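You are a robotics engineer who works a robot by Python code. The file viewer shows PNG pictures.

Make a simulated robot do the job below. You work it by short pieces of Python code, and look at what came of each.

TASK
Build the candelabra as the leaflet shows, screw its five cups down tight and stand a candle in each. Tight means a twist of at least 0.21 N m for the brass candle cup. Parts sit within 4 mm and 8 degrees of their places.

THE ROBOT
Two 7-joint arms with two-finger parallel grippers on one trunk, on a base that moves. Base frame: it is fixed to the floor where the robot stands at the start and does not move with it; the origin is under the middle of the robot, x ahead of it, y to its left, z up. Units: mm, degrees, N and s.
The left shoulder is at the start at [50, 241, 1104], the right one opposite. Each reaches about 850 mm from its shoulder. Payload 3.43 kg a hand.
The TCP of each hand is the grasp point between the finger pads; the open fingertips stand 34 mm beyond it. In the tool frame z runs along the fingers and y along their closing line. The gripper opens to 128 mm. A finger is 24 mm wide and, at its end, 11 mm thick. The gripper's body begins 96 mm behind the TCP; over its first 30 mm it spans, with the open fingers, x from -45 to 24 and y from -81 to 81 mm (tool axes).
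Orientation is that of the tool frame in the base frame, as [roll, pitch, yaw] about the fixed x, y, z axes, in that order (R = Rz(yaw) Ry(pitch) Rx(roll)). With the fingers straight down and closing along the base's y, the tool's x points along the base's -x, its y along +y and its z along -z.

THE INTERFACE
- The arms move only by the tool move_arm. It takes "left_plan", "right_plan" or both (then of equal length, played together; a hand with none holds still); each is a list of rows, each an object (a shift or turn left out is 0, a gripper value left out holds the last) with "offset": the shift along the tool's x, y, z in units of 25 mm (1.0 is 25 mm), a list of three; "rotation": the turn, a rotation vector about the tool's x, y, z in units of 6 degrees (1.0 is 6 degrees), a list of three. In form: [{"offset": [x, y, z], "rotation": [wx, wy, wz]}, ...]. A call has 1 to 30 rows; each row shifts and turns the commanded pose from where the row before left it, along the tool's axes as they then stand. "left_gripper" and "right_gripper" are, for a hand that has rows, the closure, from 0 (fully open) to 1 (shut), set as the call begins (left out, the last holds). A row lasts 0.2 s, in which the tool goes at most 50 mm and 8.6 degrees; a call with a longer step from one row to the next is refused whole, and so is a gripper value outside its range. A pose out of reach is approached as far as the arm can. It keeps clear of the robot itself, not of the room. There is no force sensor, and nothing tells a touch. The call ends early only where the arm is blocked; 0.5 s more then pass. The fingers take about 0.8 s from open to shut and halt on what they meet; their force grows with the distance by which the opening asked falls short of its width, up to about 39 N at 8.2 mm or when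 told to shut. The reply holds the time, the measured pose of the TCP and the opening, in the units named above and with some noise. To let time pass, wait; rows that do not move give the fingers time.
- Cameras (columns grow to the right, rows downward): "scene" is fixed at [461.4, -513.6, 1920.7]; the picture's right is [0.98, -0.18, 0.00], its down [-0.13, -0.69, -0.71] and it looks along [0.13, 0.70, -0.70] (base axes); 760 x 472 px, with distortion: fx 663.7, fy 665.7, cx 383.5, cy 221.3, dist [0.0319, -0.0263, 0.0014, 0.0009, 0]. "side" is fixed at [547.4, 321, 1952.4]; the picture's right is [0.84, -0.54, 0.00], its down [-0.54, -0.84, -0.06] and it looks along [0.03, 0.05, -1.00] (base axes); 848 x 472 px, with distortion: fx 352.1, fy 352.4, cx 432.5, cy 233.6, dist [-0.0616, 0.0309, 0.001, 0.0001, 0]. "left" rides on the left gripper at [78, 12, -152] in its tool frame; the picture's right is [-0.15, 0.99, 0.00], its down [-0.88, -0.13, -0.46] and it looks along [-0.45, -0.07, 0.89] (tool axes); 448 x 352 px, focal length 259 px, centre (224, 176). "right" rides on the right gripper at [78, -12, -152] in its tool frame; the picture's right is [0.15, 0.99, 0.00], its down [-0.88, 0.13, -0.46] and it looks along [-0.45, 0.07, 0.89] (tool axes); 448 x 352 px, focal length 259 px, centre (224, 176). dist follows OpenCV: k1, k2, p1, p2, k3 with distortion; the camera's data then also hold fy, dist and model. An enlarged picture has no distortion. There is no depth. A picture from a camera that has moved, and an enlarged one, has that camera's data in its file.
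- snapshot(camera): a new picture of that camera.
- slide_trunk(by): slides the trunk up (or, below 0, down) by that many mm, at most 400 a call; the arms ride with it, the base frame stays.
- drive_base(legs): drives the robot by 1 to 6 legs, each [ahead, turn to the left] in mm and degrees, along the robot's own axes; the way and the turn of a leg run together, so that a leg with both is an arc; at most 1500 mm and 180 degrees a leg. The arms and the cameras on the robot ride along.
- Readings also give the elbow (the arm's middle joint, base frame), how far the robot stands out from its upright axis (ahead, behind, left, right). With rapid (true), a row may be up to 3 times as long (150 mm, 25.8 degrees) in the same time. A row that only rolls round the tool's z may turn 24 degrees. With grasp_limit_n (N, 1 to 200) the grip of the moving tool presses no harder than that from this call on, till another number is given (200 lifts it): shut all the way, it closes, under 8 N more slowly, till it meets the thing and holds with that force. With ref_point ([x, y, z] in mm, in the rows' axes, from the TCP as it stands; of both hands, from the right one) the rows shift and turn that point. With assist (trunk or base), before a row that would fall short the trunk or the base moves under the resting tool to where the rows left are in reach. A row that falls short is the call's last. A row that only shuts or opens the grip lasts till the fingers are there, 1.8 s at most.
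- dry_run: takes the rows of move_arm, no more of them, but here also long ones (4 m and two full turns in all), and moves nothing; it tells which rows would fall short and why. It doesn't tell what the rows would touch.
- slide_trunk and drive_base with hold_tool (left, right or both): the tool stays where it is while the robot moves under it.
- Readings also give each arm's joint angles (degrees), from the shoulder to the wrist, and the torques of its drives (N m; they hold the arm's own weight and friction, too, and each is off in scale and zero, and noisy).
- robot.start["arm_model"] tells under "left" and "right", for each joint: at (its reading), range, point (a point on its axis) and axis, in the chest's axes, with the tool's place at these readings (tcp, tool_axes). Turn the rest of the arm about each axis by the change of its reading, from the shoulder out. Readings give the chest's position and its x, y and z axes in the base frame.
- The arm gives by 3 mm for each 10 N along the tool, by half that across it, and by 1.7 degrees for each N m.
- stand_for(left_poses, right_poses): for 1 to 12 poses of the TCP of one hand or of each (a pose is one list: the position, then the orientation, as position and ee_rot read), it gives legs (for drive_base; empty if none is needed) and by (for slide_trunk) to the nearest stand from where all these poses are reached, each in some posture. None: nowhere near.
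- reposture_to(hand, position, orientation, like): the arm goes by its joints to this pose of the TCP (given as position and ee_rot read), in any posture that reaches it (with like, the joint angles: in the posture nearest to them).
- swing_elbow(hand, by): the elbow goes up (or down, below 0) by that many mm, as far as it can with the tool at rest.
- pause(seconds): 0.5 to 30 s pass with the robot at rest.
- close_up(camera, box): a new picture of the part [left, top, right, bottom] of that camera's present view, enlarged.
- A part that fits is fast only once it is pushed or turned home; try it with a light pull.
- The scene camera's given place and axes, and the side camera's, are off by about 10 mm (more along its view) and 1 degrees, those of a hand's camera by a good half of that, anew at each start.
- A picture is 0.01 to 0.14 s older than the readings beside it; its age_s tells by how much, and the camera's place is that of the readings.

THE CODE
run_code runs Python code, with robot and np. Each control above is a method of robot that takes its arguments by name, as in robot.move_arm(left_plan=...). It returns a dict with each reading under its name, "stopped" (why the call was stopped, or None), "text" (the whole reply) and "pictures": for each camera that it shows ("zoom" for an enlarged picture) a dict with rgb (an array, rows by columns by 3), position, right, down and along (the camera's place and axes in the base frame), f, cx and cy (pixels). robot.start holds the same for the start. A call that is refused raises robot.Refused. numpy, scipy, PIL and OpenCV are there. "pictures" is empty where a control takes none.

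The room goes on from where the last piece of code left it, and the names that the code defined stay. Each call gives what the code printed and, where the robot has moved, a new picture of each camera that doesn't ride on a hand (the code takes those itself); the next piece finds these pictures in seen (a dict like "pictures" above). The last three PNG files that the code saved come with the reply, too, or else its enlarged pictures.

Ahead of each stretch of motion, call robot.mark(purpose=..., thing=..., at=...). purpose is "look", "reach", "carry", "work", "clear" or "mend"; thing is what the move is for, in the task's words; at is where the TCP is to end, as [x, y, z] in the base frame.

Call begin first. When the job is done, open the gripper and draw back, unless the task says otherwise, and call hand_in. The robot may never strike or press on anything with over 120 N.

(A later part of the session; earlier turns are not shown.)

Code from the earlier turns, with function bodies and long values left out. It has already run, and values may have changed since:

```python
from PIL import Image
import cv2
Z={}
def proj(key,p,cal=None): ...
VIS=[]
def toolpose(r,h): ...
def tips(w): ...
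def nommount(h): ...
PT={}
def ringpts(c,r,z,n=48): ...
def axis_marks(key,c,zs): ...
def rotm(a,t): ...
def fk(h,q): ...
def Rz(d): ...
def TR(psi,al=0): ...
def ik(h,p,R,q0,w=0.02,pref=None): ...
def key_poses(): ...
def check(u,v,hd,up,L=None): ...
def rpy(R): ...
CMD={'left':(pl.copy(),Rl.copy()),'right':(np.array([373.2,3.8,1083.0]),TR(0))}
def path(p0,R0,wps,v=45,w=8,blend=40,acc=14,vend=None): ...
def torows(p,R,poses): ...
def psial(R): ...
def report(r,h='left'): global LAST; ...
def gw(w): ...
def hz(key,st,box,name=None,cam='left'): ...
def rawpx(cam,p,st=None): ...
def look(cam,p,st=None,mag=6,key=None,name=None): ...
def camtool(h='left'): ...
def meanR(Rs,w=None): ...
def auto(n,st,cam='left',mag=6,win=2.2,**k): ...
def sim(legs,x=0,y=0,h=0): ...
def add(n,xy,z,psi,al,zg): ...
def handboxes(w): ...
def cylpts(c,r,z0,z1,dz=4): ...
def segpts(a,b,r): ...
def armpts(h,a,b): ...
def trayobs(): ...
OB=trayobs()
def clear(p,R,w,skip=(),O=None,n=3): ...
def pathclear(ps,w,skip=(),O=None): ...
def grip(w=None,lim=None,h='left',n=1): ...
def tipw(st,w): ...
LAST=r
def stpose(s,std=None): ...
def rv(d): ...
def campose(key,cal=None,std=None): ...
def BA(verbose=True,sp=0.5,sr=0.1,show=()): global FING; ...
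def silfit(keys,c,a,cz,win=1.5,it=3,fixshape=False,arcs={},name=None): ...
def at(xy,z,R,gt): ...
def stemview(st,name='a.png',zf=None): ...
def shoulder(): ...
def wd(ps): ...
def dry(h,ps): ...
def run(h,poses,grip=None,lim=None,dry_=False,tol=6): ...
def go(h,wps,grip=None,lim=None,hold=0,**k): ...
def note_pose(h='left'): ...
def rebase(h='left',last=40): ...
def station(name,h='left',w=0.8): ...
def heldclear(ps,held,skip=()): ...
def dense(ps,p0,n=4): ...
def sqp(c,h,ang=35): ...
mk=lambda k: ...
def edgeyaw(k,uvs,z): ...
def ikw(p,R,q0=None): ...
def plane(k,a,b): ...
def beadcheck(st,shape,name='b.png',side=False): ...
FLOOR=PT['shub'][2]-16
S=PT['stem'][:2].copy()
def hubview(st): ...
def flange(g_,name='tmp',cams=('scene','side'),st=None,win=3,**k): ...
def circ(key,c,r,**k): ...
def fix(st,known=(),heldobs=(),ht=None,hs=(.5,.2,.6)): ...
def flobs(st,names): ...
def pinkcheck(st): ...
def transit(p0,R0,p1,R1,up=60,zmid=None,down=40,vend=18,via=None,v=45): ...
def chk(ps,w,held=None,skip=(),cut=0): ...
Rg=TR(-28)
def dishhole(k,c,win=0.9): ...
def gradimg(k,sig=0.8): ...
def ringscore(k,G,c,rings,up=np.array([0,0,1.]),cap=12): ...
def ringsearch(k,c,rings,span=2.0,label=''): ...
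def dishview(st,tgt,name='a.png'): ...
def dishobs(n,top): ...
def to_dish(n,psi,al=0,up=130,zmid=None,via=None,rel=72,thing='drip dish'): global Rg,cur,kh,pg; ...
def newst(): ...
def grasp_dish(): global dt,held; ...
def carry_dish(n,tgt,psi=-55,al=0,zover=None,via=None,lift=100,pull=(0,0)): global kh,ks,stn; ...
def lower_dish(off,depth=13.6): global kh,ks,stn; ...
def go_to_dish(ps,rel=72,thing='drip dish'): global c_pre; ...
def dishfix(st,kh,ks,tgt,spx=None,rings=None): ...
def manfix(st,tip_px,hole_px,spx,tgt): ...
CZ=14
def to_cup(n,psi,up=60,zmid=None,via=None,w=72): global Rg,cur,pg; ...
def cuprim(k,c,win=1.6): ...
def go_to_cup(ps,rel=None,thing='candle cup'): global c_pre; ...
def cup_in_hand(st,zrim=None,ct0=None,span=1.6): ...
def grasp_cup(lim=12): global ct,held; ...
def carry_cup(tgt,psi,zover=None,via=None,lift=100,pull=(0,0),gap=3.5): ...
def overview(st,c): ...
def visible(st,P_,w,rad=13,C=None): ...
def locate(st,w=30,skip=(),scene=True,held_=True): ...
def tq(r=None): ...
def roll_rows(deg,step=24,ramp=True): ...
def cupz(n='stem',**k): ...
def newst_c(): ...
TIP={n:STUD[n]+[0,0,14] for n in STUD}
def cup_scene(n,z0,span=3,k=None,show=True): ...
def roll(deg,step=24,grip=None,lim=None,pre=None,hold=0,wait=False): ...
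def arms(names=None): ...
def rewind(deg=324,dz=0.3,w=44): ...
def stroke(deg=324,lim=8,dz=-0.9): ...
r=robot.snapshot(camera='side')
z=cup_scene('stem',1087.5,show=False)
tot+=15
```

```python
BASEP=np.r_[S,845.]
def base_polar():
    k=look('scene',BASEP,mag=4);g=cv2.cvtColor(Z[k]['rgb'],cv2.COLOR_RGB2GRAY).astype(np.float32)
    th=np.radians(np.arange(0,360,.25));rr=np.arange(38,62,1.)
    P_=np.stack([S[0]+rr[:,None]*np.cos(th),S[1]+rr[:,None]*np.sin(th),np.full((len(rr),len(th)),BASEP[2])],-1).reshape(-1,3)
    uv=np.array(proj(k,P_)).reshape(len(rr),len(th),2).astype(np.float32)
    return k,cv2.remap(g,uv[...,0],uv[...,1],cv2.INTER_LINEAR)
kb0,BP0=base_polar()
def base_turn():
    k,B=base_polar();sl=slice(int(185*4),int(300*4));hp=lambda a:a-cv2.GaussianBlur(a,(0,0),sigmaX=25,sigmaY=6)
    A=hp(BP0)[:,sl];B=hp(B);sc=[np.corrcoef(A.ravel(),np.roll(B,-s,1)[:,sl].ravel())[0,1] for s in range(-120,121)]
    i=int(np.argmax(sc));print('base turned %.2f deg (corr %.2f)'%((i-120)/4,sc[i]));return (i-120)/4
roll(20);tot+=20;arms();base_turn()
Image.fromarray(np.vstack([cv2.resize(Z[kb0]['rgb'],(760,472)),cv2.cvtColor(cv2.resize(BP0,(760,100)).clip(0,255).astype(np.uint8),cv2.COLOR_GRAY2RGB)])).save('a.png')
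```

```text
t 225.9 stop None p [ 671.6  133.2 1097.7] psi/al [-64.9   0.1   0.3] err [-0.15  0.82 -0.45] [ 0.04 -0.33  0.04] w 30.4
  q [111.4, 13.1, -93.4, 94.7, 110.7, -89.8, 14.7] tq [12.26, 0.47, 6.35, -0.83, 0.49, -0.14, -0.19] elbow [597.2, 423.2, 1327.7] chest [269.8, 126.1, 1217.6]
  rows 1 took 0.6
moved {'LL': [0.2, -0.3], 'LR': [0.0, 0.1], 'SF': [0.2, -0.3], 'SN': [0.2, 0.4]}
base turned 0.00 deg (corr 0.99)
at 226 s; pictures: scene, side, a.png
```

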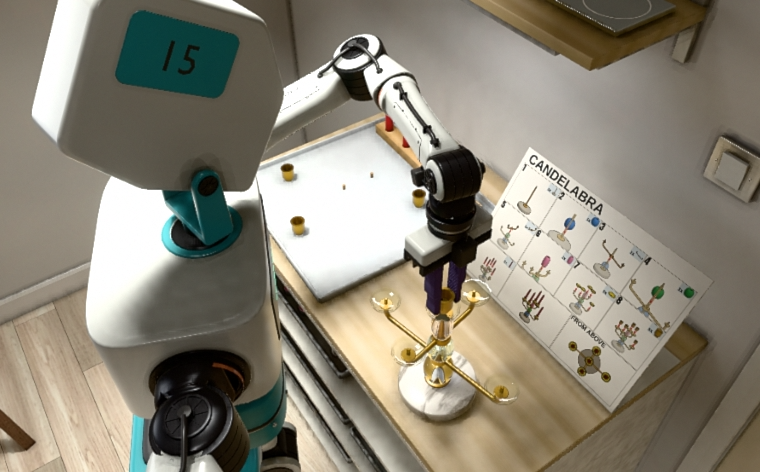

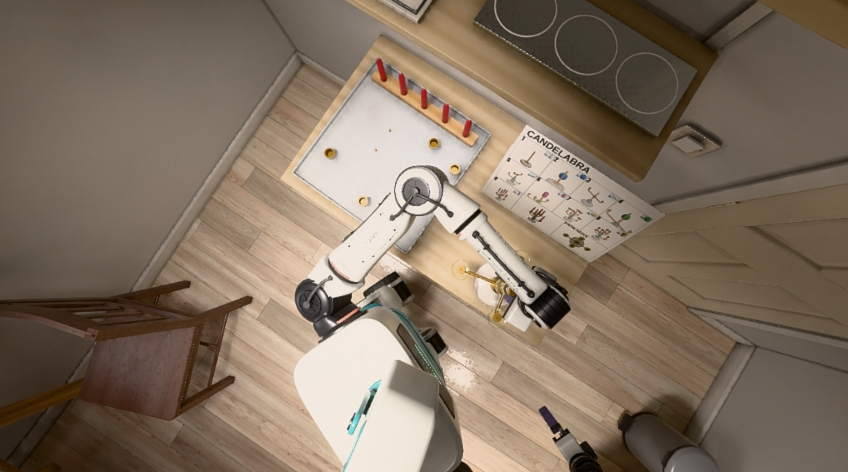

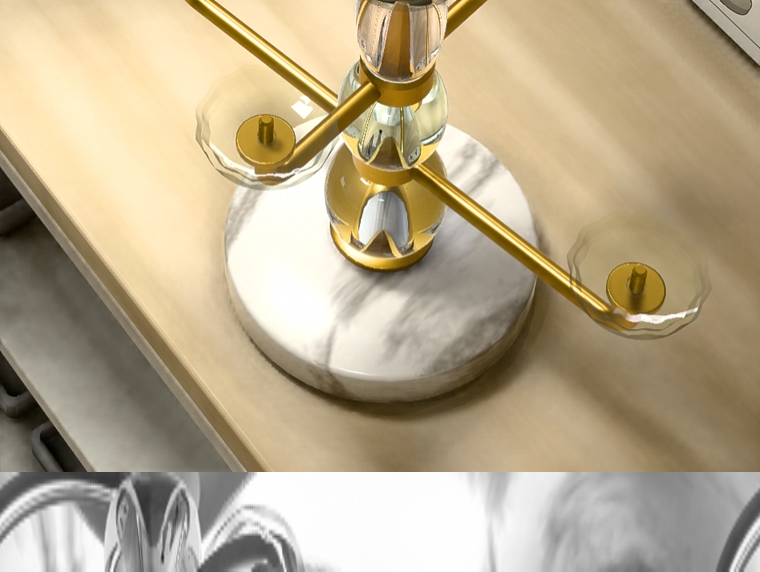

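```python
while tot<300:
    roll(20);tot+=20;b=base_turn();print('tot',tot,'j7',tq()[6])
    if tq()[6]<-0.30 or abs(b)>0.6: break
arms();cup_scene('stem',1087)
```

```text
t 226.7 stop None p [ 672.1  132.8 1097.5] psi/al [-85.   -0.2  -0.1] err [ 0.35  0.42 -0.65] [ 0.19  0.1  -0.06] w 30.0
  q [109.5, 13.0, -91.6, 94.4, 109.2, -91.5, -4.9] tq [13.15, -1.11, 6.07, -0.98, 0.71, -0.02, -0.07] elbow [601.9, 422.4, 1321.9] chest [269.0, 126.9, 1219.2]
  rows 1 took 0.8
base turned 0.00 deg (corr 0.99)
tot 165 j7 -0.07
t 227.5 stop None p [ 672.2  133.1 1099.6] psi/al [-104.9   -0.1    0.2] err [0.45 0.72 1.45] [ 0.04 -0.24  0.04] w 30.5
  q [108.4, 13.0, -90.1, 94.3, 108.1, -92.7, -24.4] tq [13.22, -0.25, 5.77, -1.15, 0.53, -0.26, -0.2] elbow [603.5, 425.4, 1312.9] chest [268.2, 126.7, 1216.5]
  rows 1 took 0.8
base turned 0.00 deg (corr 1.00)
tot 185 j7 -0.2
t 228.0 stop None p [ 672.1  132.9 1099.6] psi/al [-124.9   -0.1    0.3] err [0.35 0.52 1.45] [-0.09 -0.32  0.04] w 29.8
  q [106.4, 13.1, -87.7, 94.6, 106.2, -94.5, -43.6] tq [12.72, 0.27, 6.13, -0.37, 0.58, -0.36, -0.2] elbow [608.0, 426.7, 1303.6] chest [268.2, 126.7, 1216.6]
  rows 1 took 0.5
base turned 0.00 deg (corr 0.99)
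tot 205 j7 -0.2
t 228.7 stop None p [ 671.   132.6 1098.9] psi/al [-144.9   -0.     0.1] err [-0.75  0.22  0.75] [-0.08 -0.08  0.04] w 30.7
  q [105.4, 12.9, -86.4, 94.3, 105.6, -95.6, -63.4] tq [12.68, 1.06, 5.96, -0.96, 0.35, -0.55, -0.27] elbow [608.9, 421.6, 1300.5] chest [268.7, 126.7, 1216.6]
  rows 1 took 0.7
base turned 0.00 deg (corr 1.00)
tot 225 j7 -0.27
t 229.3 stop None p [ 672.2  132.4 1098.6] psi/al [-165.     0.1    0.1] err [0.45 0.02 0.45] [-0.12  0.05 -0.06] w 30.2
  q [104.3, 12.9, -85.4, 94.2, 104.6, -96.5, -83.3] tq [13.09, 0.79, 6.05, -0.79, 0.01, -0.23, -0.14] elbow [608.7, 425.6, 1295.4] chest [268.2, 126.7, 1219.2]
  rows 1 took 0.6
base turned 0.00 deg (corr 1.00)
tot 245 j7 -0.14
t 230.0 stop None p [ 671.7  132.4 1098.8] psi/al [175.2   0.    0. ] err [-0.05  0.02  0.65] [-0.   -0.02  0.14] w 30.5
  q [102.6, 12.8, -83.3, 94.4, 103.1, -98.2, -102.7] tq [12.67, -0.27, 5.91, -1.36, 0.08, -0.19, -0.14] elbow [608.0, 423.9, 1286.5] chest [268.4, 126.7, 1219.1]
  rows 1 took 0.7
base turned 0.00 deg (corr 1.00)
tot 265 j7 -0.14
t 230.6 stop None p [ 671.7  132.5 1098.9] psi/al [155.3   0.1   0.2] err [-0.05  0.12  0.75] [-0.14  0.16  0.24] w 30.4
  q [101.5, 12.6, -82.4, 94.4, 102.2, -99.0, -122.4] tq [13.23, 0.14, 6.3, -0.52, 0.07, -0.13, -0.28] elbow [610.7, 424.3, 1283.3] chest [268.2, 125.8, 1220.2]
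  rows 1 took 0.6
base turned 0.00 deg (corr 0.99)
tot 285 j7 -0.28
t 231.3 stop None p [ 671.9  132.4 1098.9] psi/al [135.1   0.   -0. ] err [0.15 0.02 0.75] [-0.   -0.02  0.04] w 29.8
  q [100.0, 12.3, -80.7, 94.4, 100.8, -100.6, -142.2] tq [12.98, -0.47, 5.86, -1.04, -0.07, -0.03, -0.09] elbow [613.6, 422.2, 1276.9] chest [268.2, 125.9, 1220.0]
  rows 1 took 0.7
base turned 0.00 deg (corr 0.99)
tot 305 j7 -0.09
moved {'LL': [0.5, -0.1], 'LR': [-0.2, -0.0], 'SF': [0.4, -0.7], 'SN': [-0.0, 0.7]}
sc290 scene: rim z 1087.20 foot below tip 10.50 side -0.00
at 231 s; pictures: scene, side, a.png
```

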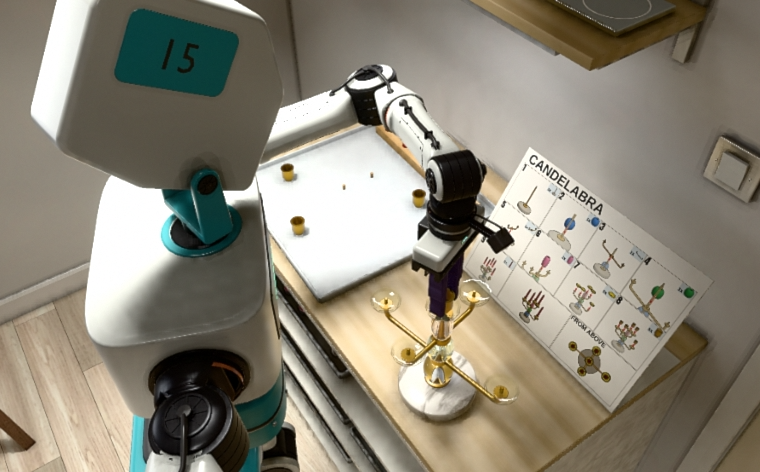

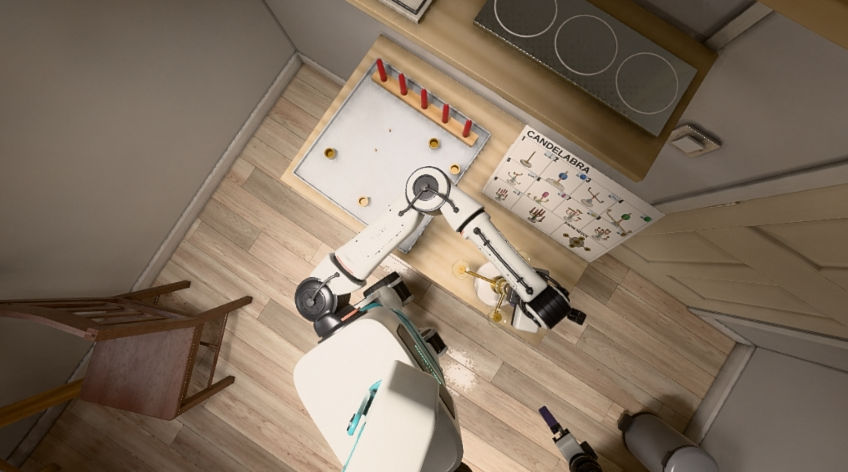

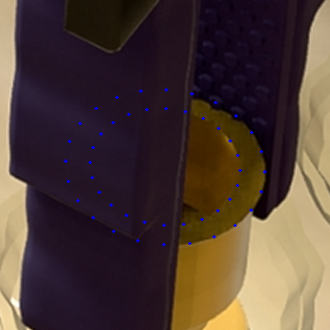

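```python
def twist(deg,n=3,lim=None,dz=0,wait=False):
    p,R=CMD['left'];rows=[{}] if wait else []
    for i in range(n):
        rows.append({'offset':[float(x) for x in R.T@np.array([0,0,dz/n])/25],'rotation':[0,0,deg/n/6]});p=p+[0,0,dz/n];R=R@Rz(deg/n)
    kw={'left_plan':rows,'left_gripper':1.0};t=robot.dry_run(left_plan=rows)['text']
    if not t.startswith('every row'): raise RuntimeError(t)
    if lim: kw['grasp_limit_n']=lim
    t0=LAST['t'];r=robot.move_arm(**kw);CMD['left']=(p,R);report(r);print('  took %.1f'%(r['t']-t0));return tq()[6]
robot.mark(purpose='work',thing='candle cup',at=(CMD['left'][0]+[0,0,-0.5]).tolist())
twist(6,3,lim=25,dz=-0.5,wait=True);base_turn();arms()
```

```text
t 232.4 stop None p [ 671.9  132.4 1098.9] psi/al [129.6   0.   -0.1] err [0.15 0.02 1.25] [ 0.06 -0.1   0.54] w 29.2
  q [99.6, 12.3, -80.2, 94.4, 100.4, -101.0, -147.7] tq [13.02, -0.49, 6.32, -0.55, -0.1, -0.17, -0.33] elbow [616.1, 419.3, 1275.2] chest [268.3, 125.8, 1220.0]
  took 1.1
base turned 0.00 deg (corr 1.00)
moved {'LL': [0.6, 0.0], 'LR': [-0.2, -0.1], 'SF': [0.4, -0.9], 'SN': [-0.1, 0.8]}
at 232 s; pictures: scene, side, 738_zoom.png, 739_zoom.png, 740_zoom.png
```

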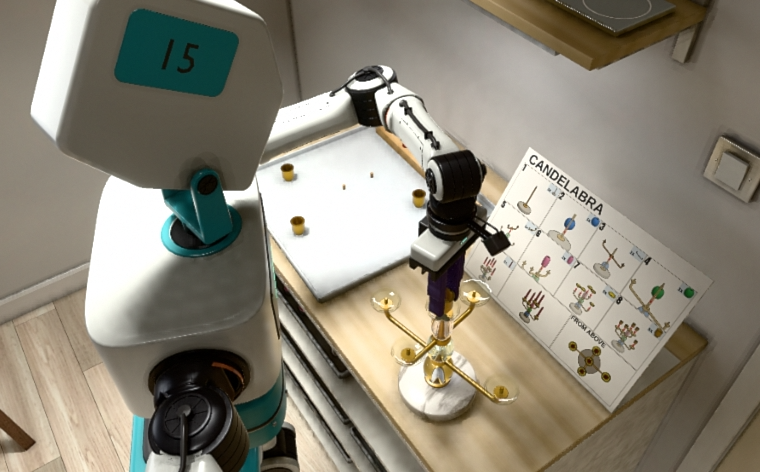

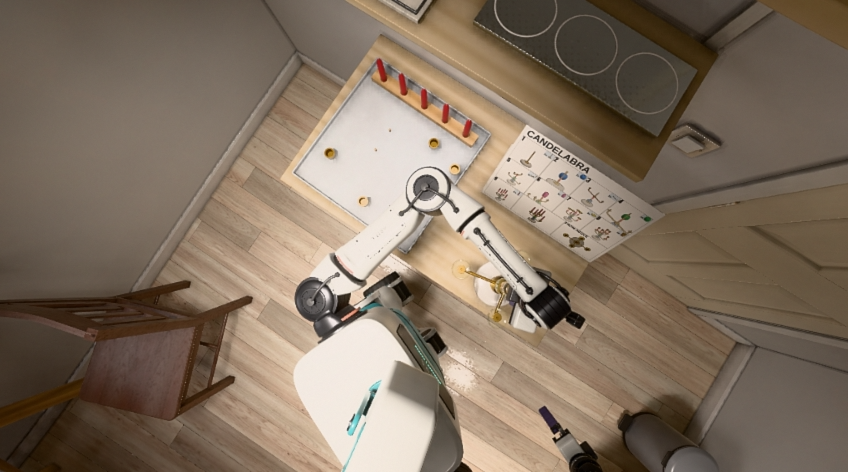

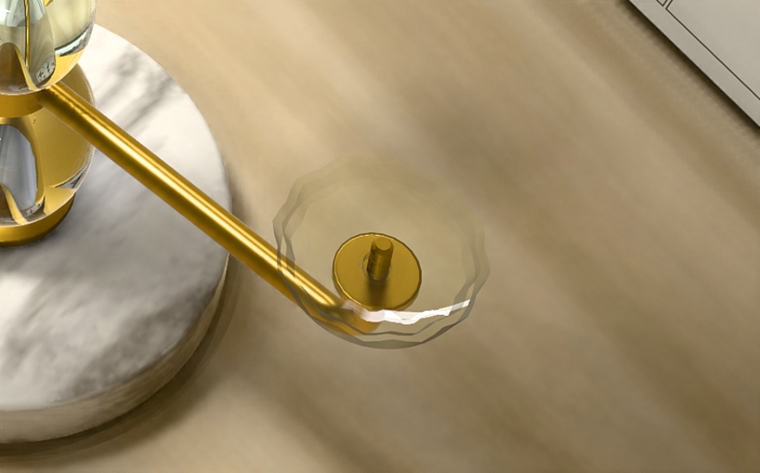

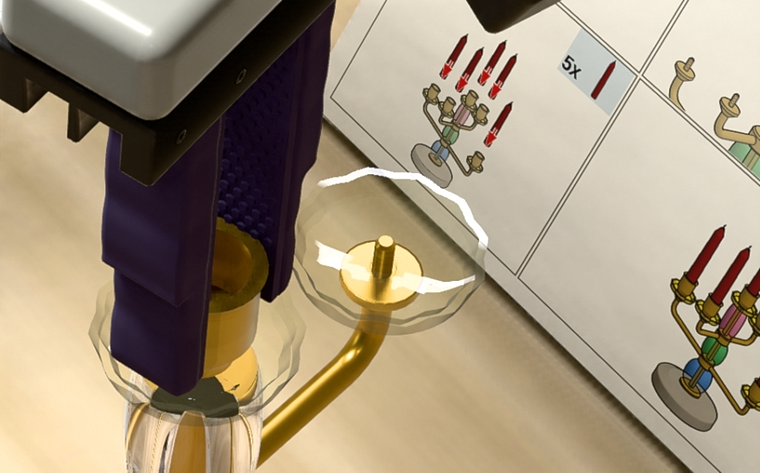

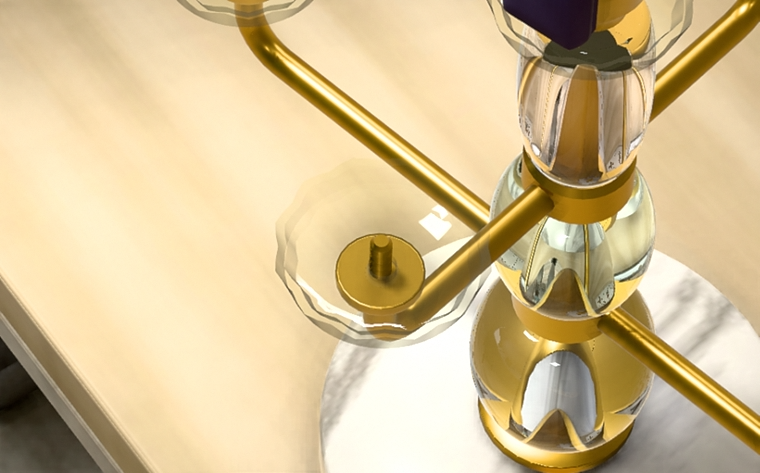

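```python
twist(8,3);base_turn();arms();Image.fromarray(BP0.clip(0,255).astype(np.uint8)[:4,:4]).save('a.png')
```

```text
t 233.2 stop None p [ 672.   132.4 1098.8] psi/al [121.7   0.   -0. ] err [0.25 0.02 1.15] [-0.   -0.02  0.64] w 29.2
  q [100.1, 12.3, -80.5, 94.3, 100.8, -100.6, -155.7] tq [12.13, -0.32, 5.57, -0.43, -0.15, -0.09, -0.38] elbow [614.6, 424.4, 1274.9] chest [268.5, 126.1, 1219.5]
  took 0.8
base turned 0.00 deg (corr 1.00)
moved {'LL': [0.6, 0.1], 'LR': [-0.4, -0.2], 'SF': [0.6, -0.9], 'SN': [-0.2, 0.9]}
at 233 s; pictures: scene, side
```

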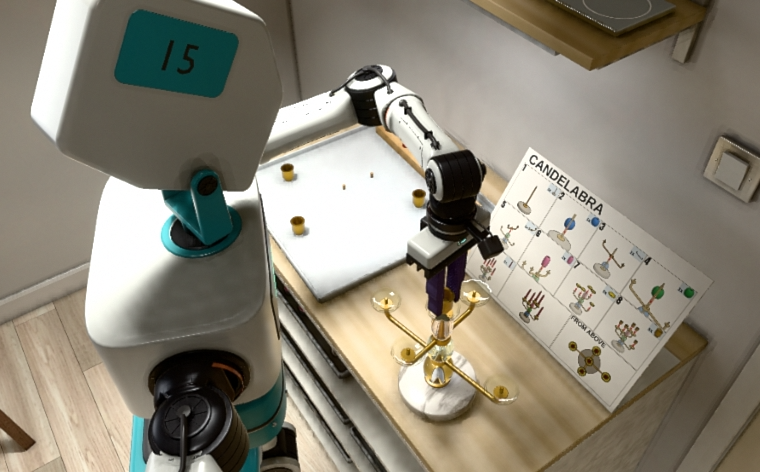

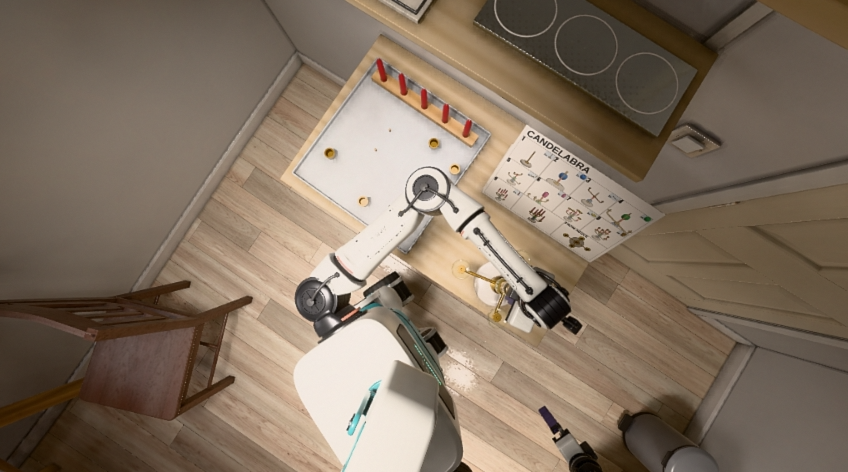

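```python
twist(11,4,lim=200,wait=True);base_turn();arms();Image.fromarray(BP0.clip(0,255).astype(np.uint8)[:4,:4]).save('a.png')
```

```text
t 234.4 stop None p [ 672.   132.4 1098.8] psi/al [110.6  -0.1  -0.2] err [0.25 0.02 1.15] [-0.02 -0.24  0.54] w 29.1
  q [99.3, 12.2, -79.6, 94.4, 100.1, -101.4, -166.7] tq [12.31, -0.91, 5.82, -0.54, 0.06, -0.06, -0.4] elbow [616.2, 423.1, 1269.7] chest [268.5, 126.1, 1219.5]
  took 1.2
base turned 0.00 deg (corr 0.99)
moved {'LL': [0.8, 0.1], 'LR': [-0.5, -0.3], 'SF': [0.8, -1.1], 'SN': [-0.4, 1.1]}
at 234 s; pictures: scene, side
```

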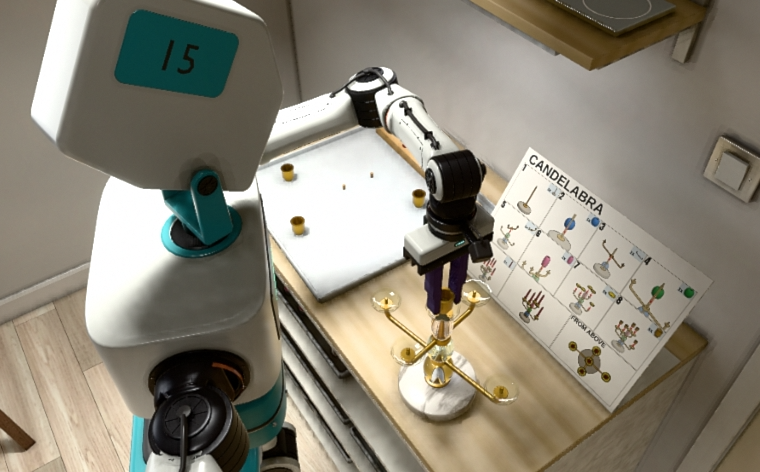

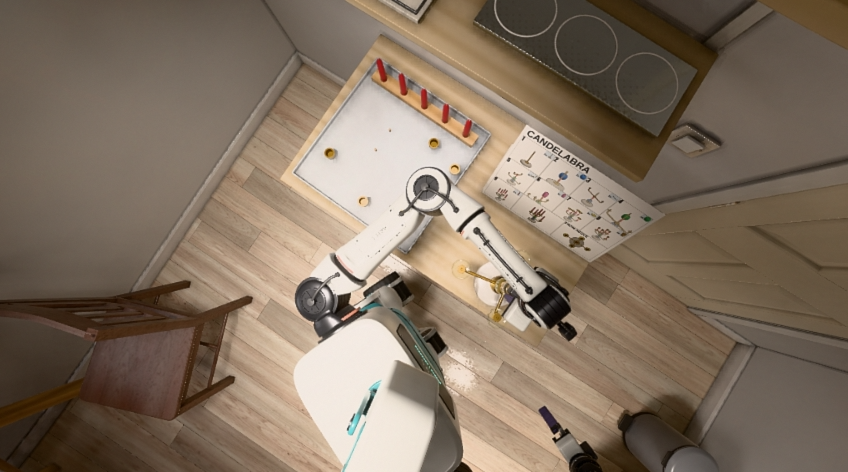

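```python
for i in range(2): report(robot.pause(seconds=0.5))
arms();Image.fromarray(BP0.clip(0,255).astype(np.uint8)[:4,:4]).save('a.png')
```

```text
t 234.9 stop None p [ 672.   132.4 1098.8] psi/al [110.3   0.   -0.1] err [0.25 0.02 1.15] [ 0.03 -0.11  0.24] w 29.1
  q [99.2, 12.2, -79.6, 94.4, 100.1, -101.4, -166.9] tq [12.25, -0.51, 5.4, -0.41, 0.13, 0.09, -0.25] elbow [616.2, 423.1, 1269.7] chest [268.5, 126.1, 1219.5]
t 235.4 stop None p [ 672.   132.4 1098.8] psi/al [110.3  -0.2  -0.2] err [0.25 0.02 1.15] [-0.12 -0.28  0.24] w 29.1
  q [99.2, 12.2, -79.6, 94.4, 100.1, -101.4, -167.0] tq [12.26, -0.39, 5.43, -0.19, 0.14, 0.06, -0.25] elbow [616.2, 423.1, 1269.7] chest [268.5, 126.1, 1219.5]
moved {'LL': [0.9, 0.3], 'LR': [-0.6, -0.4], 'SF': [0.8, -1.2], 'SN': [-0.4, 1.2]}
at 235 s; pictures: scene, side
```

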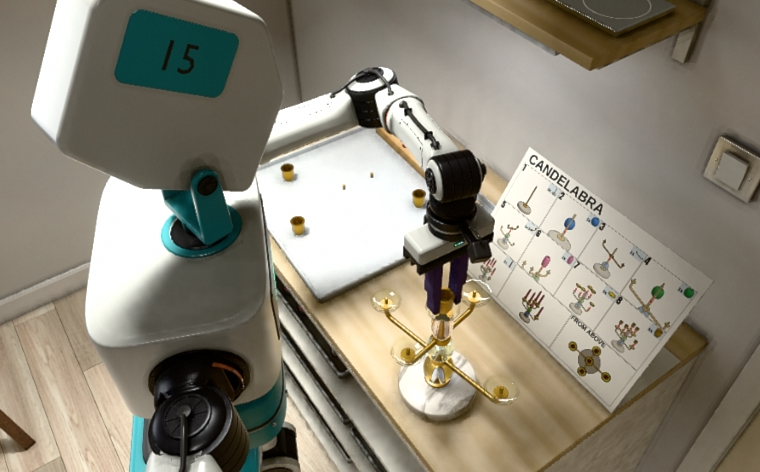

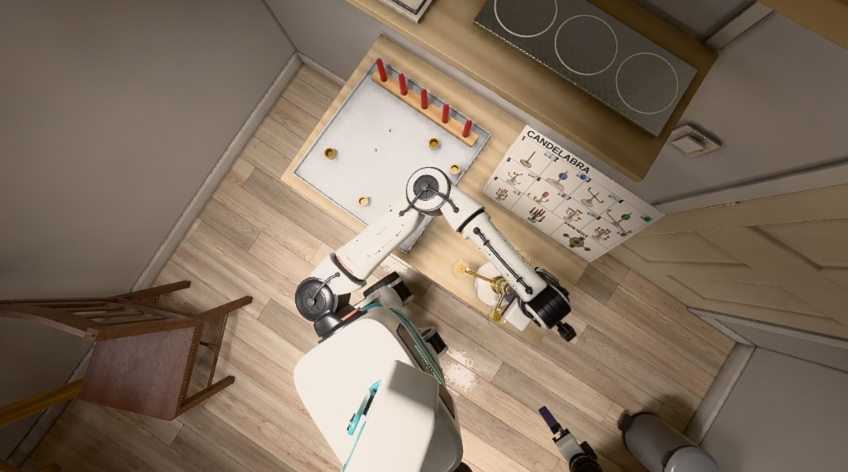

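```python
robot.mark(purpose='work',thing='candle cup',at=(CMD['left'][0]).tolist())
rewind(48,dz=0.8);arms();z=cup_scene('stem',1087,show=False)
twist(12,3,lim=200,dz=-0.8,wait=True);base_turn();arms();cup_scene('stem',1087)
```

```text
t 237.0 stop None p [ 672.2  132.1 1098.6] psi/al [158.2   0.    0. ] err [ 0.45 -0.28  0.15] [-0.   -0.02  0.14] w 44.4
  q [101.0, 12.4, -81.8, 94.2, 101.7, -99.6, -119.4] tq [13.75, 0.3, 6.23, -0.59, -0.09, 0.01, -0.12] elbow [614.4, 423.0, 1281.0] chest [269.0, 126.2, 1219.2]
  rows 5 took 1.6
moved {'LL': [0.9, 0.3], 'LR': [-0.6, -0.3], 'SF': [0.8, -1.2], 'SN': [-0.4, 1.2]}
sc314 scene: rim z 1086.80 foot below tip 10.90 side -0.00
t 238.5 stop None p [ 672.4  132.1 1098.5] psi/al [146.5   0.1  -0. ] err [ 0.65 -0.28  0.85] [0.06 0.06 0.44] w 30.1
  q [101.0, 12.4, -81.8, 94.2, 101.6, -99.7, -131.2] tq [13.02, -0.58, 6.53, -0.59, -0.13, -0.18, -0.37] elbow [613.0, 422.0, 1280.7] chest [269.0, 126.2, 1218.7]
  took 1.5
base turned 0.00 deg (corr 0.99)
moved {'LL': [1.0, 0.2], 'LR': [-0.8, -0.5], 'SF': [0.9, -1.3], 'SN': [-0.5, 1.3]}
sc320 scene: rim z 1086.95 foot below tip 10.75 side 0.10
at 239 s; pictures: scene, side, a.png
```

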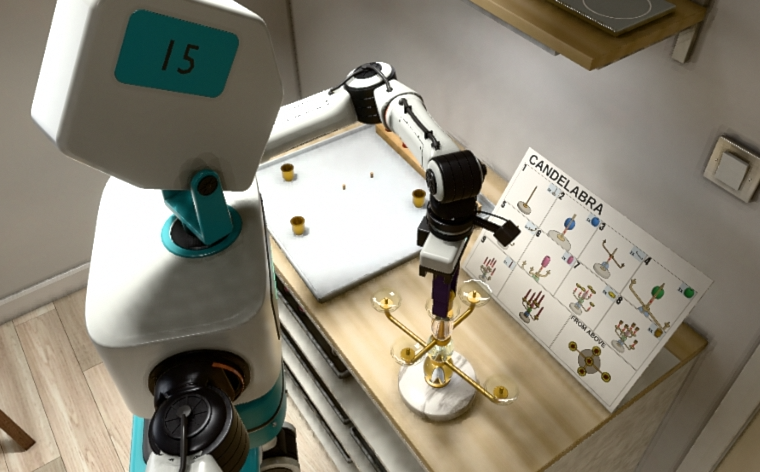

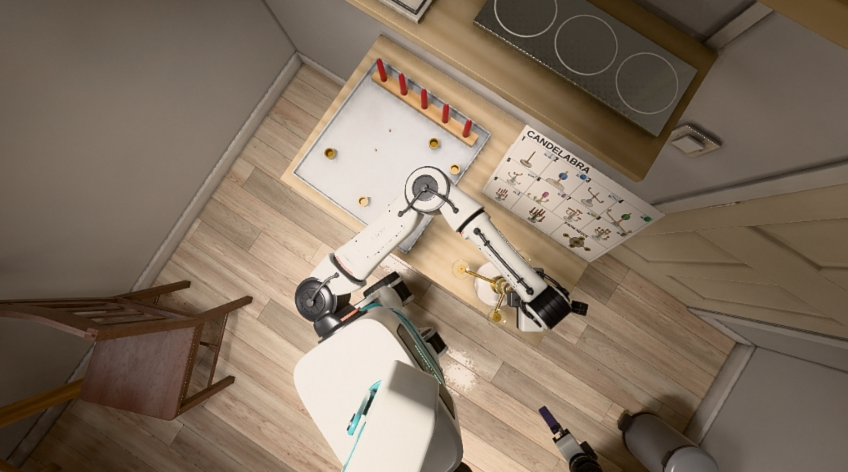

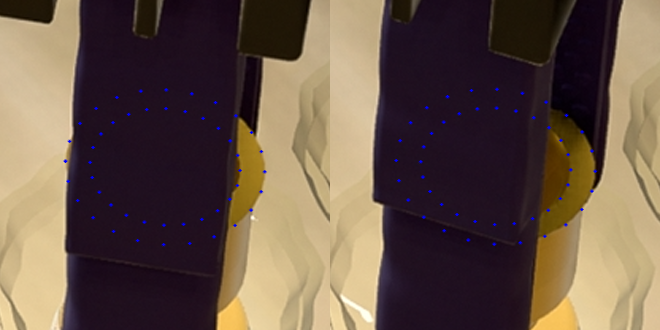

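```python
st=newst_c();c=np.r_[S,1087.1]
ims=[]
for i in range(6):
    k=look('left',c,st,mag=6);ims.append(Z[k]['rgb'].astype(np.float32))
A=np.mean(ims,0);print(A.shape,np.std(ims,0).mean())
g=A.mean(2);hp=g-cv2.GaussianBlur(g,(0,0),8)
Image.fromarray(np.hstack([cv2.resize(A,None,fx=2,fy=2,interpolation=cv2.INTER_CUBIC).clip(0,255).astype(np.uint8),cv2.cvtColor(cv2.resize((128+hp*14).clip(0,255).astype(np.uint8),None,fx=2,fy=2,interpolation=cv2.INTER_CUBIC),cv2.COLOR_GRAY2RGB)])).save('a.png')
KA=k;A0=A
```

```text
M62 st-cmd [0.27 0.3  0.19]
(352, 448, 3) 3.040236
at 239 s; pictures: a.png
```

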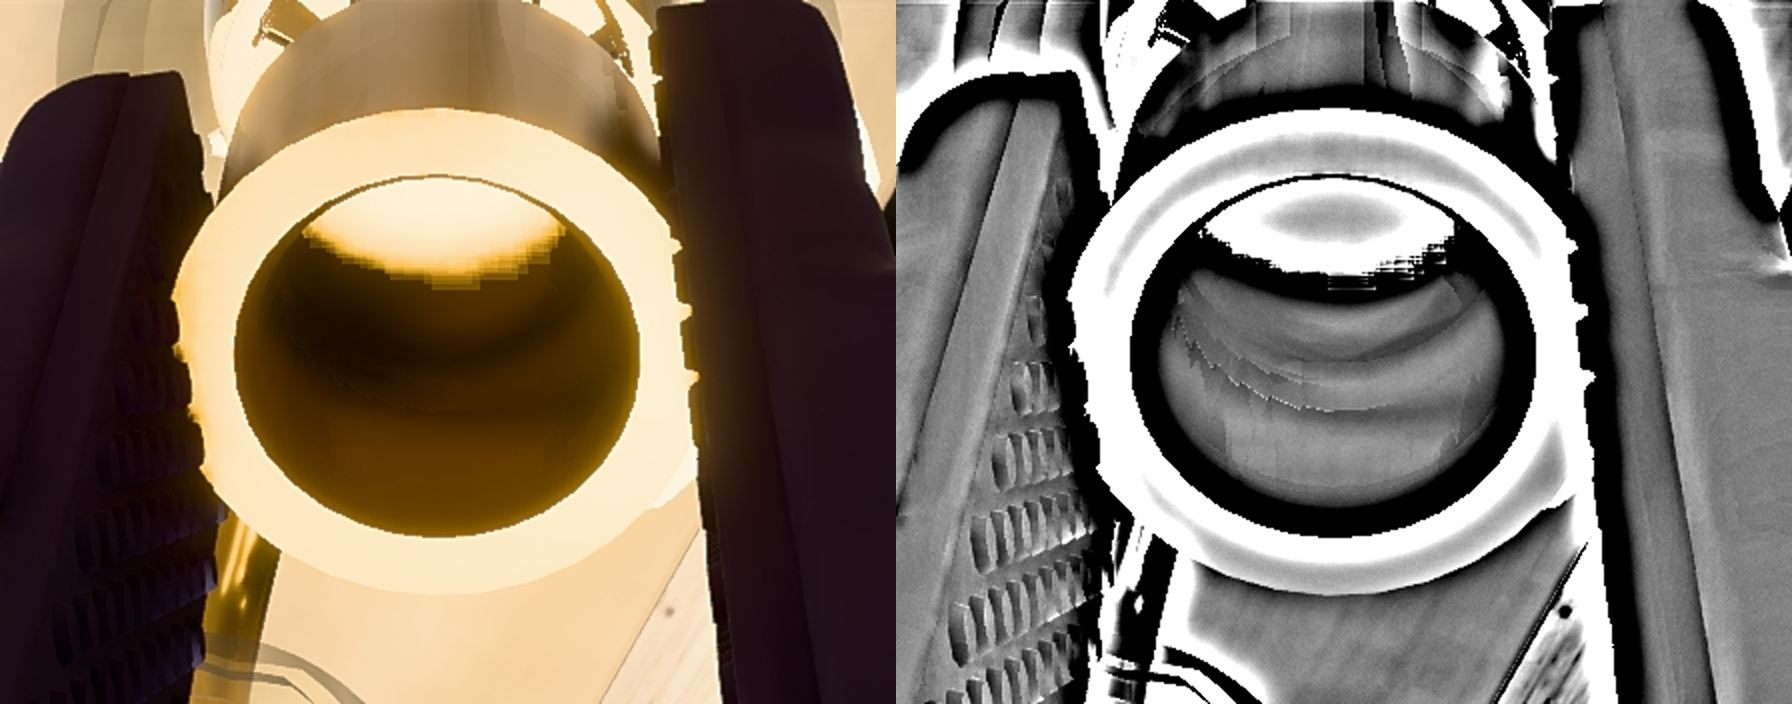

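```python
from scipy.ndimage import map_coordinates,gaussian_filter
def rim_profile(k,A,c,r0,R,span=0.7):
    g=gaussian_filter(A.mean(2),0.7);th=np.radians(np.arange(0,360,.5));rr=np.arange(-span,span+1e-6,.02)
    P_=c+(r0+rr[:,None,None])*(np.cos(th)[None,:,None]*R[:,0]+np.sin(th)[None,:,None]*R[:,1])
    uv=np.array(proj(k,P_.reshape(-1,3)));V=map_coordinates(g,[uv[:,1],uv[:,0]],order=1).reshape(len(rr),len(th))
    D=np.abs(np.gradient(V,axis=0));D=gaussian_filter(D,(2,0));wt=np.clip(D-0.5*D.max(0),0,None);e=(wt*rr[:,None]).sum(0)/wt.sum(0)
    M=np.stack([np.ones_like(th)]+[f(m*th) for m in range(1,6) for f in(np.cos,np.sin)],1)
    for it in range(3):
        ok=np.ones(len(th),bool) if it==0 else np.abs(res)<0.12
        res=e-M@np.linalg.lstsq(M[ok],e[ok],rcond=None)[0]
    return th,np.where(np.abs(res)<0.12,res,0)
def facets(st,c,n=4,N=None):
    ims=[]
    for i in range(n):
        k=look('left',c,st,mag=6);ims.append(Z[k]['rgb'].astype(np.float32))
    q=ringsearch(k,c,[(12.42,0)],span=2.0);VIS.clear();p,R=stpose(st);out=[]
    for r0 in (12.42,16.5):
        th,res=rim_profile(k,np.mean(ims,0),q,r0,R);Fh=np.array([np.mean(res*np.exp(-1j*m*th))*2 for m in range(8,70)]);o=np.argsort(-np.abs(Fh))[:3]
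        if N: o=[N-8]
        print(r0,[(int(i+8),round(float(np.abs(Fh[i])),3),round(float(-np.degrees(np.angle(Fh[i]))/(i+8)),2)) for i in o])
facets(st,c)
```

```text
12.42 [(32, 0.022, -1.6), (11, 0.012, -9.21), (12, 0.011, -8.37)]
16.5 [(32, 0.015, -1.01), (30, 0.011, -2.51), (10, 0.009, -15.83)]
at 239 s; pictures: 789_zoom.png, 790_zoom.png, 791_zoom.png
```

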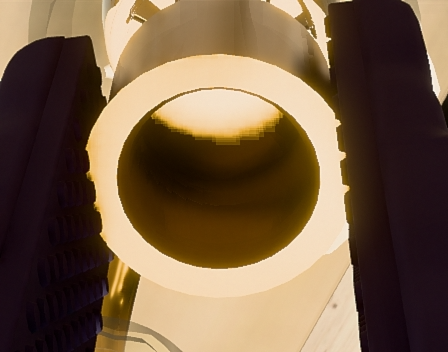

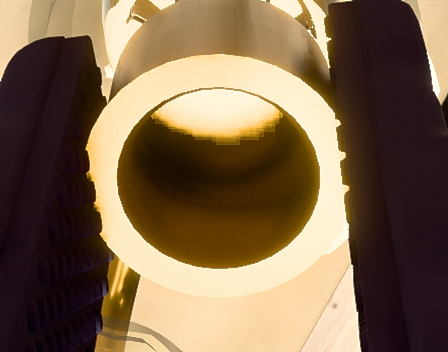

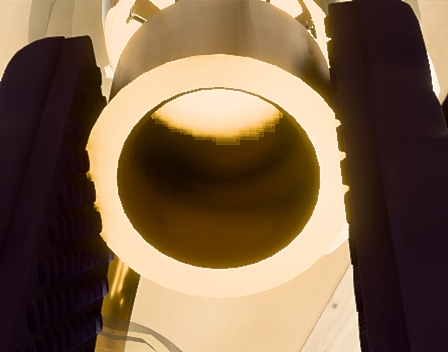

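```python
twist(8,2);st=newst_c();facets(st,c,N=32);base_turn();arms();Image.fromarray(BP0.clip(0,255).astype(np.uint8)[:4,:4]).save('a.png')
```

```text
t 239.3 stop None p [ 672.3  132.1 1098.5] psi/al [138.4   0.1  -0.2] err [ 0.55 -0.28  0.85] [ 0.22 -0.08  0.34] w 30.1
  q [100.4, 12.3, -81.1, 94.2, 101.1, -100.3, -139.0] tq [13.04, -0.64, 6.63, -0.76, -0.07, -0.1, -0.43] elbow [614.8, 423.0, 1277.3] chest [269.0, 126.2, 1218.7]
  took 0.8
M63 st-cmd [ 0.61 -0.04  0.8 ]
12.42 [(32, 0.021, -1.66)]
16.5 [(32, 0.02, -1.23)]
base turned 0.00 deg (corr 0.99)
moved {'LL': [1.2, 0.4], 'LR': [-0.8, -0.5], 'SF': [1.0, -1.5], 'SN': [-0.6, 1.5]}
at 239 s; pictures: scene, side
```

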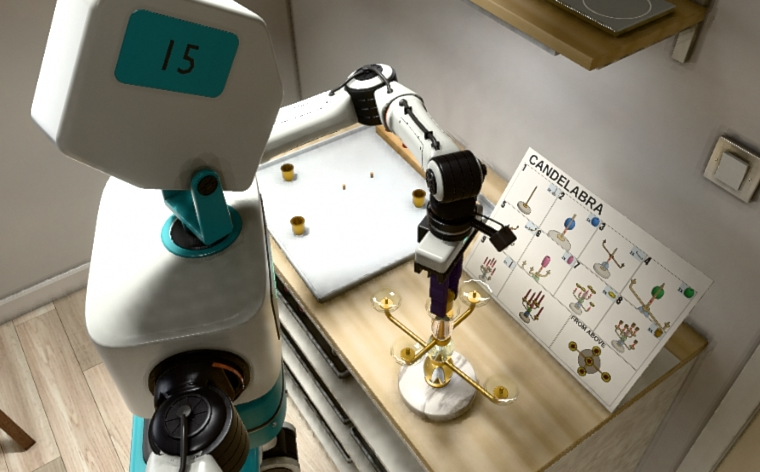

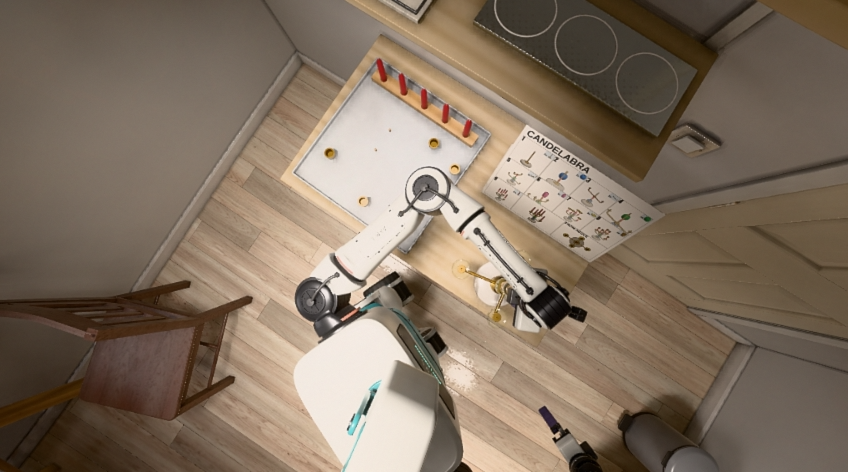

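```python
twist(26,4);st=newst_c();facets(st,c,N=32);base_turn();arms();Image.fromarray(BP0.clip(0,255).astype(np.uint8)[:4,:4]).save('a.png')
```

```text
t 240.4 stop None p [ 672.1  132.  1098.5] psi/al [112.7  -0.   -0. ] err [ 0.35 -0.38  0.85] [-0.   -0.02  0.64] w 30.0
  q [99.2, 12.2, -79.7, 94.4, 100.0, -101.3, -164.6] tq [12.76, -1.14, 6.36, 0.14, 0.49, -0.34, -0.47] elbow [612.7, 420.0, 1269.5] chest [269.3, 126.1, 1219.7]
  took 1.1
M64 st-cmd [0.37 0.07 1.18]
12.42 [(32, 0.021, -1.52)]
16.5 [(32, 0.016, -1.98)]
base turned 0.00 deg (corr 0.99)
moved {'LL': [1.4, 0.5], 'LR': [-1.1, -0.7], 'SF': [1.2, -1.8], 'SN': [-0.8, 1.8]}
at 240 s; pictures: scene, side
```

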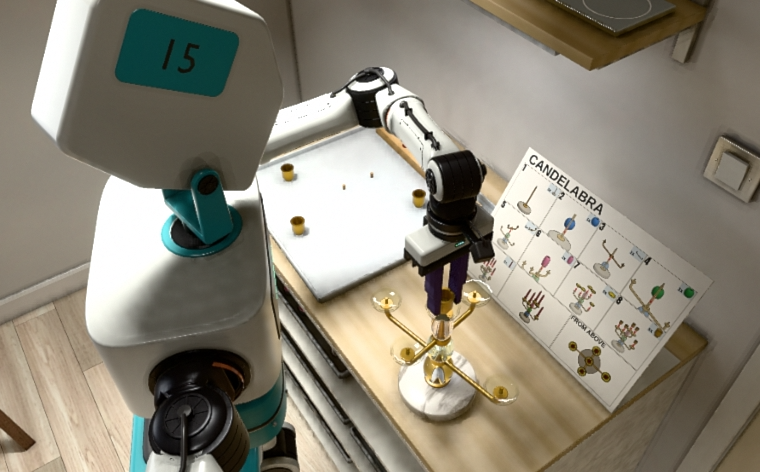

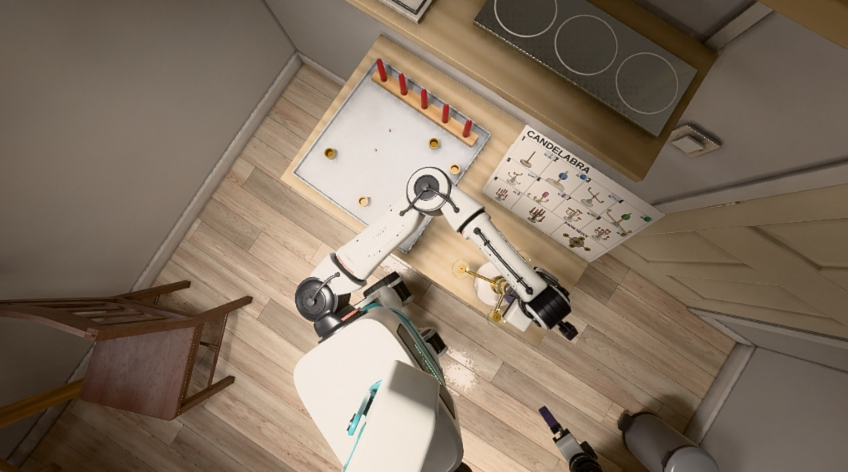

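```python
print(list(OB),CZ)
for n,psis in (('cup5',(-90,-80,-72,-66,-60,-50)),('cup4',(-160,-140,-120,-60,-30,0,20,40,60)),('cup2',(-60,0,)),('cup1',(-60,0))):
    for ps_ in psis:
        pg=np.r_[PT[n][:2],FLOOR+CZ+34];print(n,ps_,clear(pg,TR(ps_),48,[n]),ikw(pg,TR(ps_)),wd([(pg,TR(ps_))]))
```

```text
['cup1', 'c1', 'cup2', 'c2', 'c3', 'cup4', 'c4', 'cup5', 'c5', 'peg1', 'peg2', 'rack', 'rim', 'stem', 'base', 'blue', 'leaflet', 'long', 'green', 'short', 'pink', 'dishLR', 'dishSF', 'dishSN', 'dishC', 'dishLL'] 14
cup5 -90 [(2.5, 'rim', 'fing'), (48.3, 'c5', 'body'), (55.5, 'rack', 'fing')] (array([ 64.,  57., -73.,  86.,  76., -84., -64.]), np.float64(0.0)) (475, 475)
cup5 -80 [(6.6, 'rim', 'fing'), (40.4, 'c5', 'body'), (55.6, 'rack', 'fing')] (array([ 63.,  57., -72.,  86.,  76., -85., -54.]), np.float64(0.0)) (475, 475)
cup5 -72 [(10.8, 'rim', 'fing'), (37.2, 'c5', 'body'), (56.5, 'rack', 'fing')] (array([ 63.,  57., -72.,  86.,  76., -85., -46.]), np.float64(0.0)) (475, 475)
cup5 -66 [(11.6, 'rim', 'fing'), (37.3, 'c5', 'body'), (57.2, 'rack', 'fing')] (array([ 63.,  57., -72.,  86.,  76., -85., -40.]), np.float64(0.0)) (475, 475)
cup5 -60 [(8.2, 'rim', 'fing'), (39.2, 'c5', 'body'), (56.3, 'rack', 'fing')] (array([ 63.,  57., -71.,  86.,  76., -85., -34.]), np.float64(0.0)) (475, 475)
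cup5 -50 [(3.1, 'rim', 'fing'), (41.0, 'c5', 'body'), (55.4, 'rack', 'fing')] (array([ 62.,  56., -70.,  86.,  75., -85., -24.]), np.float64(0.0)) (475, 475)
cup4 -160 [(48.8, 'cup5', 'fing'), (49.6, 'c4', 'body'), (51.5, 'rack', 'fing')] (array([  71.,   65.,  -83.,   75.,   85.,  -78., -150.]), np.float64(0.0)) (507, 507)
cup4 -140 [(30.6, 'c5', 'body'), (42.5, 'rack', 'fing'), (50.0, 'c4', 'cam')] (array([  68.,   64.,  -79.,   75.,   83.,  -79., -130.]), np.float64(0.0)) (507, 507)
cup4 -120 [(23.3, 'c5', 'body'), (33.4, 'rack', 'fing'), (42.0, 'c4', 'body')] (array([  67.,   64.,  -77.,   75.,   82.,  -80., -110.]), np.float64(0.0)) (507, 507)
cup4 -60 [(5.6, 'c4', 'body'), (27.7, 'rack', 'fing'), (42.0, 'c5', 'body')] (array([ 61.,  63., -68.,  75.,  79., -83., -51.]), np.float64(0.0)) (507, 507)
cup4 -30 [(6.7, 'c4', 'body'), (29.4, 'rack', 'fing'), (46.8, 'c3', 'body')] (array([ 61.,  63., -67.,  75.,  79., -83., -21.]), np.float64(0.0)) (507, 507)
cup4 0 [(27.7, 'c4', 'box'), (40.5, 'rack', 'fing'), (45.1, 'c3', 'body')] (array([ 60.,  63., -67.,  75.,  78., -83.,   9.]), np.float64(0.0)) (507, 507)
cup4 20 [(28.6, 'c4', 'box'), (48.8, 'cup5', 'fing'), (49.2, 'c5', 'box')] (array([ 63.,  64., -71.,  75.,  80., -82.,  29.]), np.float64(0.0)) (507, 507)
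cup4 40 [(30.0, 'c4', 'box'), (30.6, 'c5', 'body'), (42.5, 'rack', 'fing')] (array([ 61.,  63., -67.,  75.,  79., -83.,  49.]), np.float64(0.0)) (507, 507)
cup4 60 [(23.3, 'c5', 'body'), (26.6, 'c4', 'box'), (33.4, 'rack', 'fing')] (array([ 60.,  63., -66.,  75.,  78., -83.,  69.]), np.float64(0.0)) (507, 507)
cup2 -60 [(18.2, 'rim', 'fing'), (132.4, 'peg1', 'fing'), (145.5, 'cup1', 'fing')] (array([ 49., 113., -87., 134.,  76., -54., -35.]), np.float64(0.0)) (276, 276)
cup2 0 [(30.3, 'rim', 'fing'), (132.6, 'cup1', 'fing'), (137.6, 'peg1', 'fing')] (array([ 28., 115., -72., 134.,  77., -45.,  27.]), np.float64(0.0)) (276, 276)
cup1 -60 [(47.8, 'rim', 'fing'), (113.1, 'peg1', 'fing'), (147.1, 'cup2', 'fing')] (array([ 45., 113., -86.,  97., 105., -51., -82.]), np.float64(0.0)) (435, 435)
cup1 0 [(28.1, 'rim', 'fing'), (117.0, 'peg1', 'fing'), (134.4, 'cup2', 'fing')] (array([ 44., 113., -85.,  97., 106., -51., -22.]), np.float64(0.0)) (435, 435)
at 240 s; pictures: none, as the robot has not moved
```

```python
PSIU=[-247.3]  # unwrapped yaw of the commanded pose
def psi_now():
    a=psial(CMD['left'][1])[0];j7=LAST['left_joint angles'][6]
    return a+360*np.round((j7-75-a)/360)
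def spath(wps,psi1,fr,blend=70,v=45):
    p0,R0=CMD['left'];psi0=psi_now()
    W=[(np.array(x[0],float),TR(psi0+f*(psi1-psi0)))+tuple(x[1:]) for x,f in zip(wps,fr)]
    assert np.abs(np.diff([0]+list(fr))*(psi1-psi0)).max()<170
    return path(p0,R0,W,blend=blend,v=v)
def to_cup2(n,psi,up=70,via=None,zmid=None,w=48):
    global Rg,pg,cur
    cur=n;Rg=TR(psi);pg=np.r_[PT[n][:2],FLOOR+CZ+34];print(clear(pg,Rg,48,[n]))
    p0,R0=CMD['left'];a=p0+[0,0,up];b=pg+[0,0,34];b2=b+[0,0,40];m=(a+b2)/2;m[2]=a[2]-20 if zmid is None else zmid
    if via is not None: m[:2]=via
    ps=spath([(a,),(m,),(b2,),(b,18)],psi,[0.12,0.58,0.98,1]);chk(ps,w,skip=['stem']);return ps
def mounted(n,z):
    c=np.r_[TIP[n][:2],z];OB['cupon'+n]=np.vstack([cylpts(c,16.5,z-3,z),cylpts(c,15,z-36,z-3)]);CUP[n]=c
CUP={};mounted('stem',1086.9)
print(psi_now())
ps=to_cup2('cup5',-68,up=65,via=(690,330),zmid=1110)
print([ (p.round(0).tolist(),round(psial(R)[0])) for p,R in ps])
```

```text
-247.94400555181943
[(12.8, 'rim', 'fing'), (37.1, 'c5', 'body'), (57.3, 'rack', 'fing')]
27 rows (399, 468) [(5.4, 'dishC', 'fing'), (6.9, 'cuponstem', 'fing'), (13.9, 'cup5', 'fing'), (18.4, 'pink', 'fing')]  every row is in reach
[([672.0, 132.0, 1102.0], 114), ([672.0, 132.0, 1114.0], 118), ([672.0, 132.0, 1134.0], 124), ([672.0, 137.0, 1151.0], 132), ([673.0, 148.0, 1157.0], 140), ([675.0, 166.0, 1154.0], 148), ([677.0, 185.0, 1149.0], 156), ([678.0, 204.0, 1144.0], 164), ([680.0, 223.0, 1139.0], 172), ([682.0, 242.0, 1133.0], 180), ([684.0, 261.0, 1128.0], -173), ([685.0, 280.0, 1123.0], -165), ([688.0, 299.0, 1117.0], -157), ([691.0, 318.0, 1109.0], -149), ([695.0, 337.0, 1098.0], -141), ([700.0, 356.0, 1084.0], -133), ([707.0, 375.0, 1068.0], -125), ([714.0, 395.0, 1050.0], -117), ([721.0, 414.0, 1032.0], -109), ([728.0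, 434.0, 1014.0], -101), ([735.0, 453.0, 996.0], -93), ([742.0, 473.0, 979.0], -85), ([749.0, 491.0, 962.0], -78), ([753.0, 501.0, 949.0], -73), ([754.0, 506.0, 934.0], -70), ([755.0, 507.0, 916.0], -69), ([755.0, 507.0, 907.0], -68)]
at 240 s; pictures: scene, side
```

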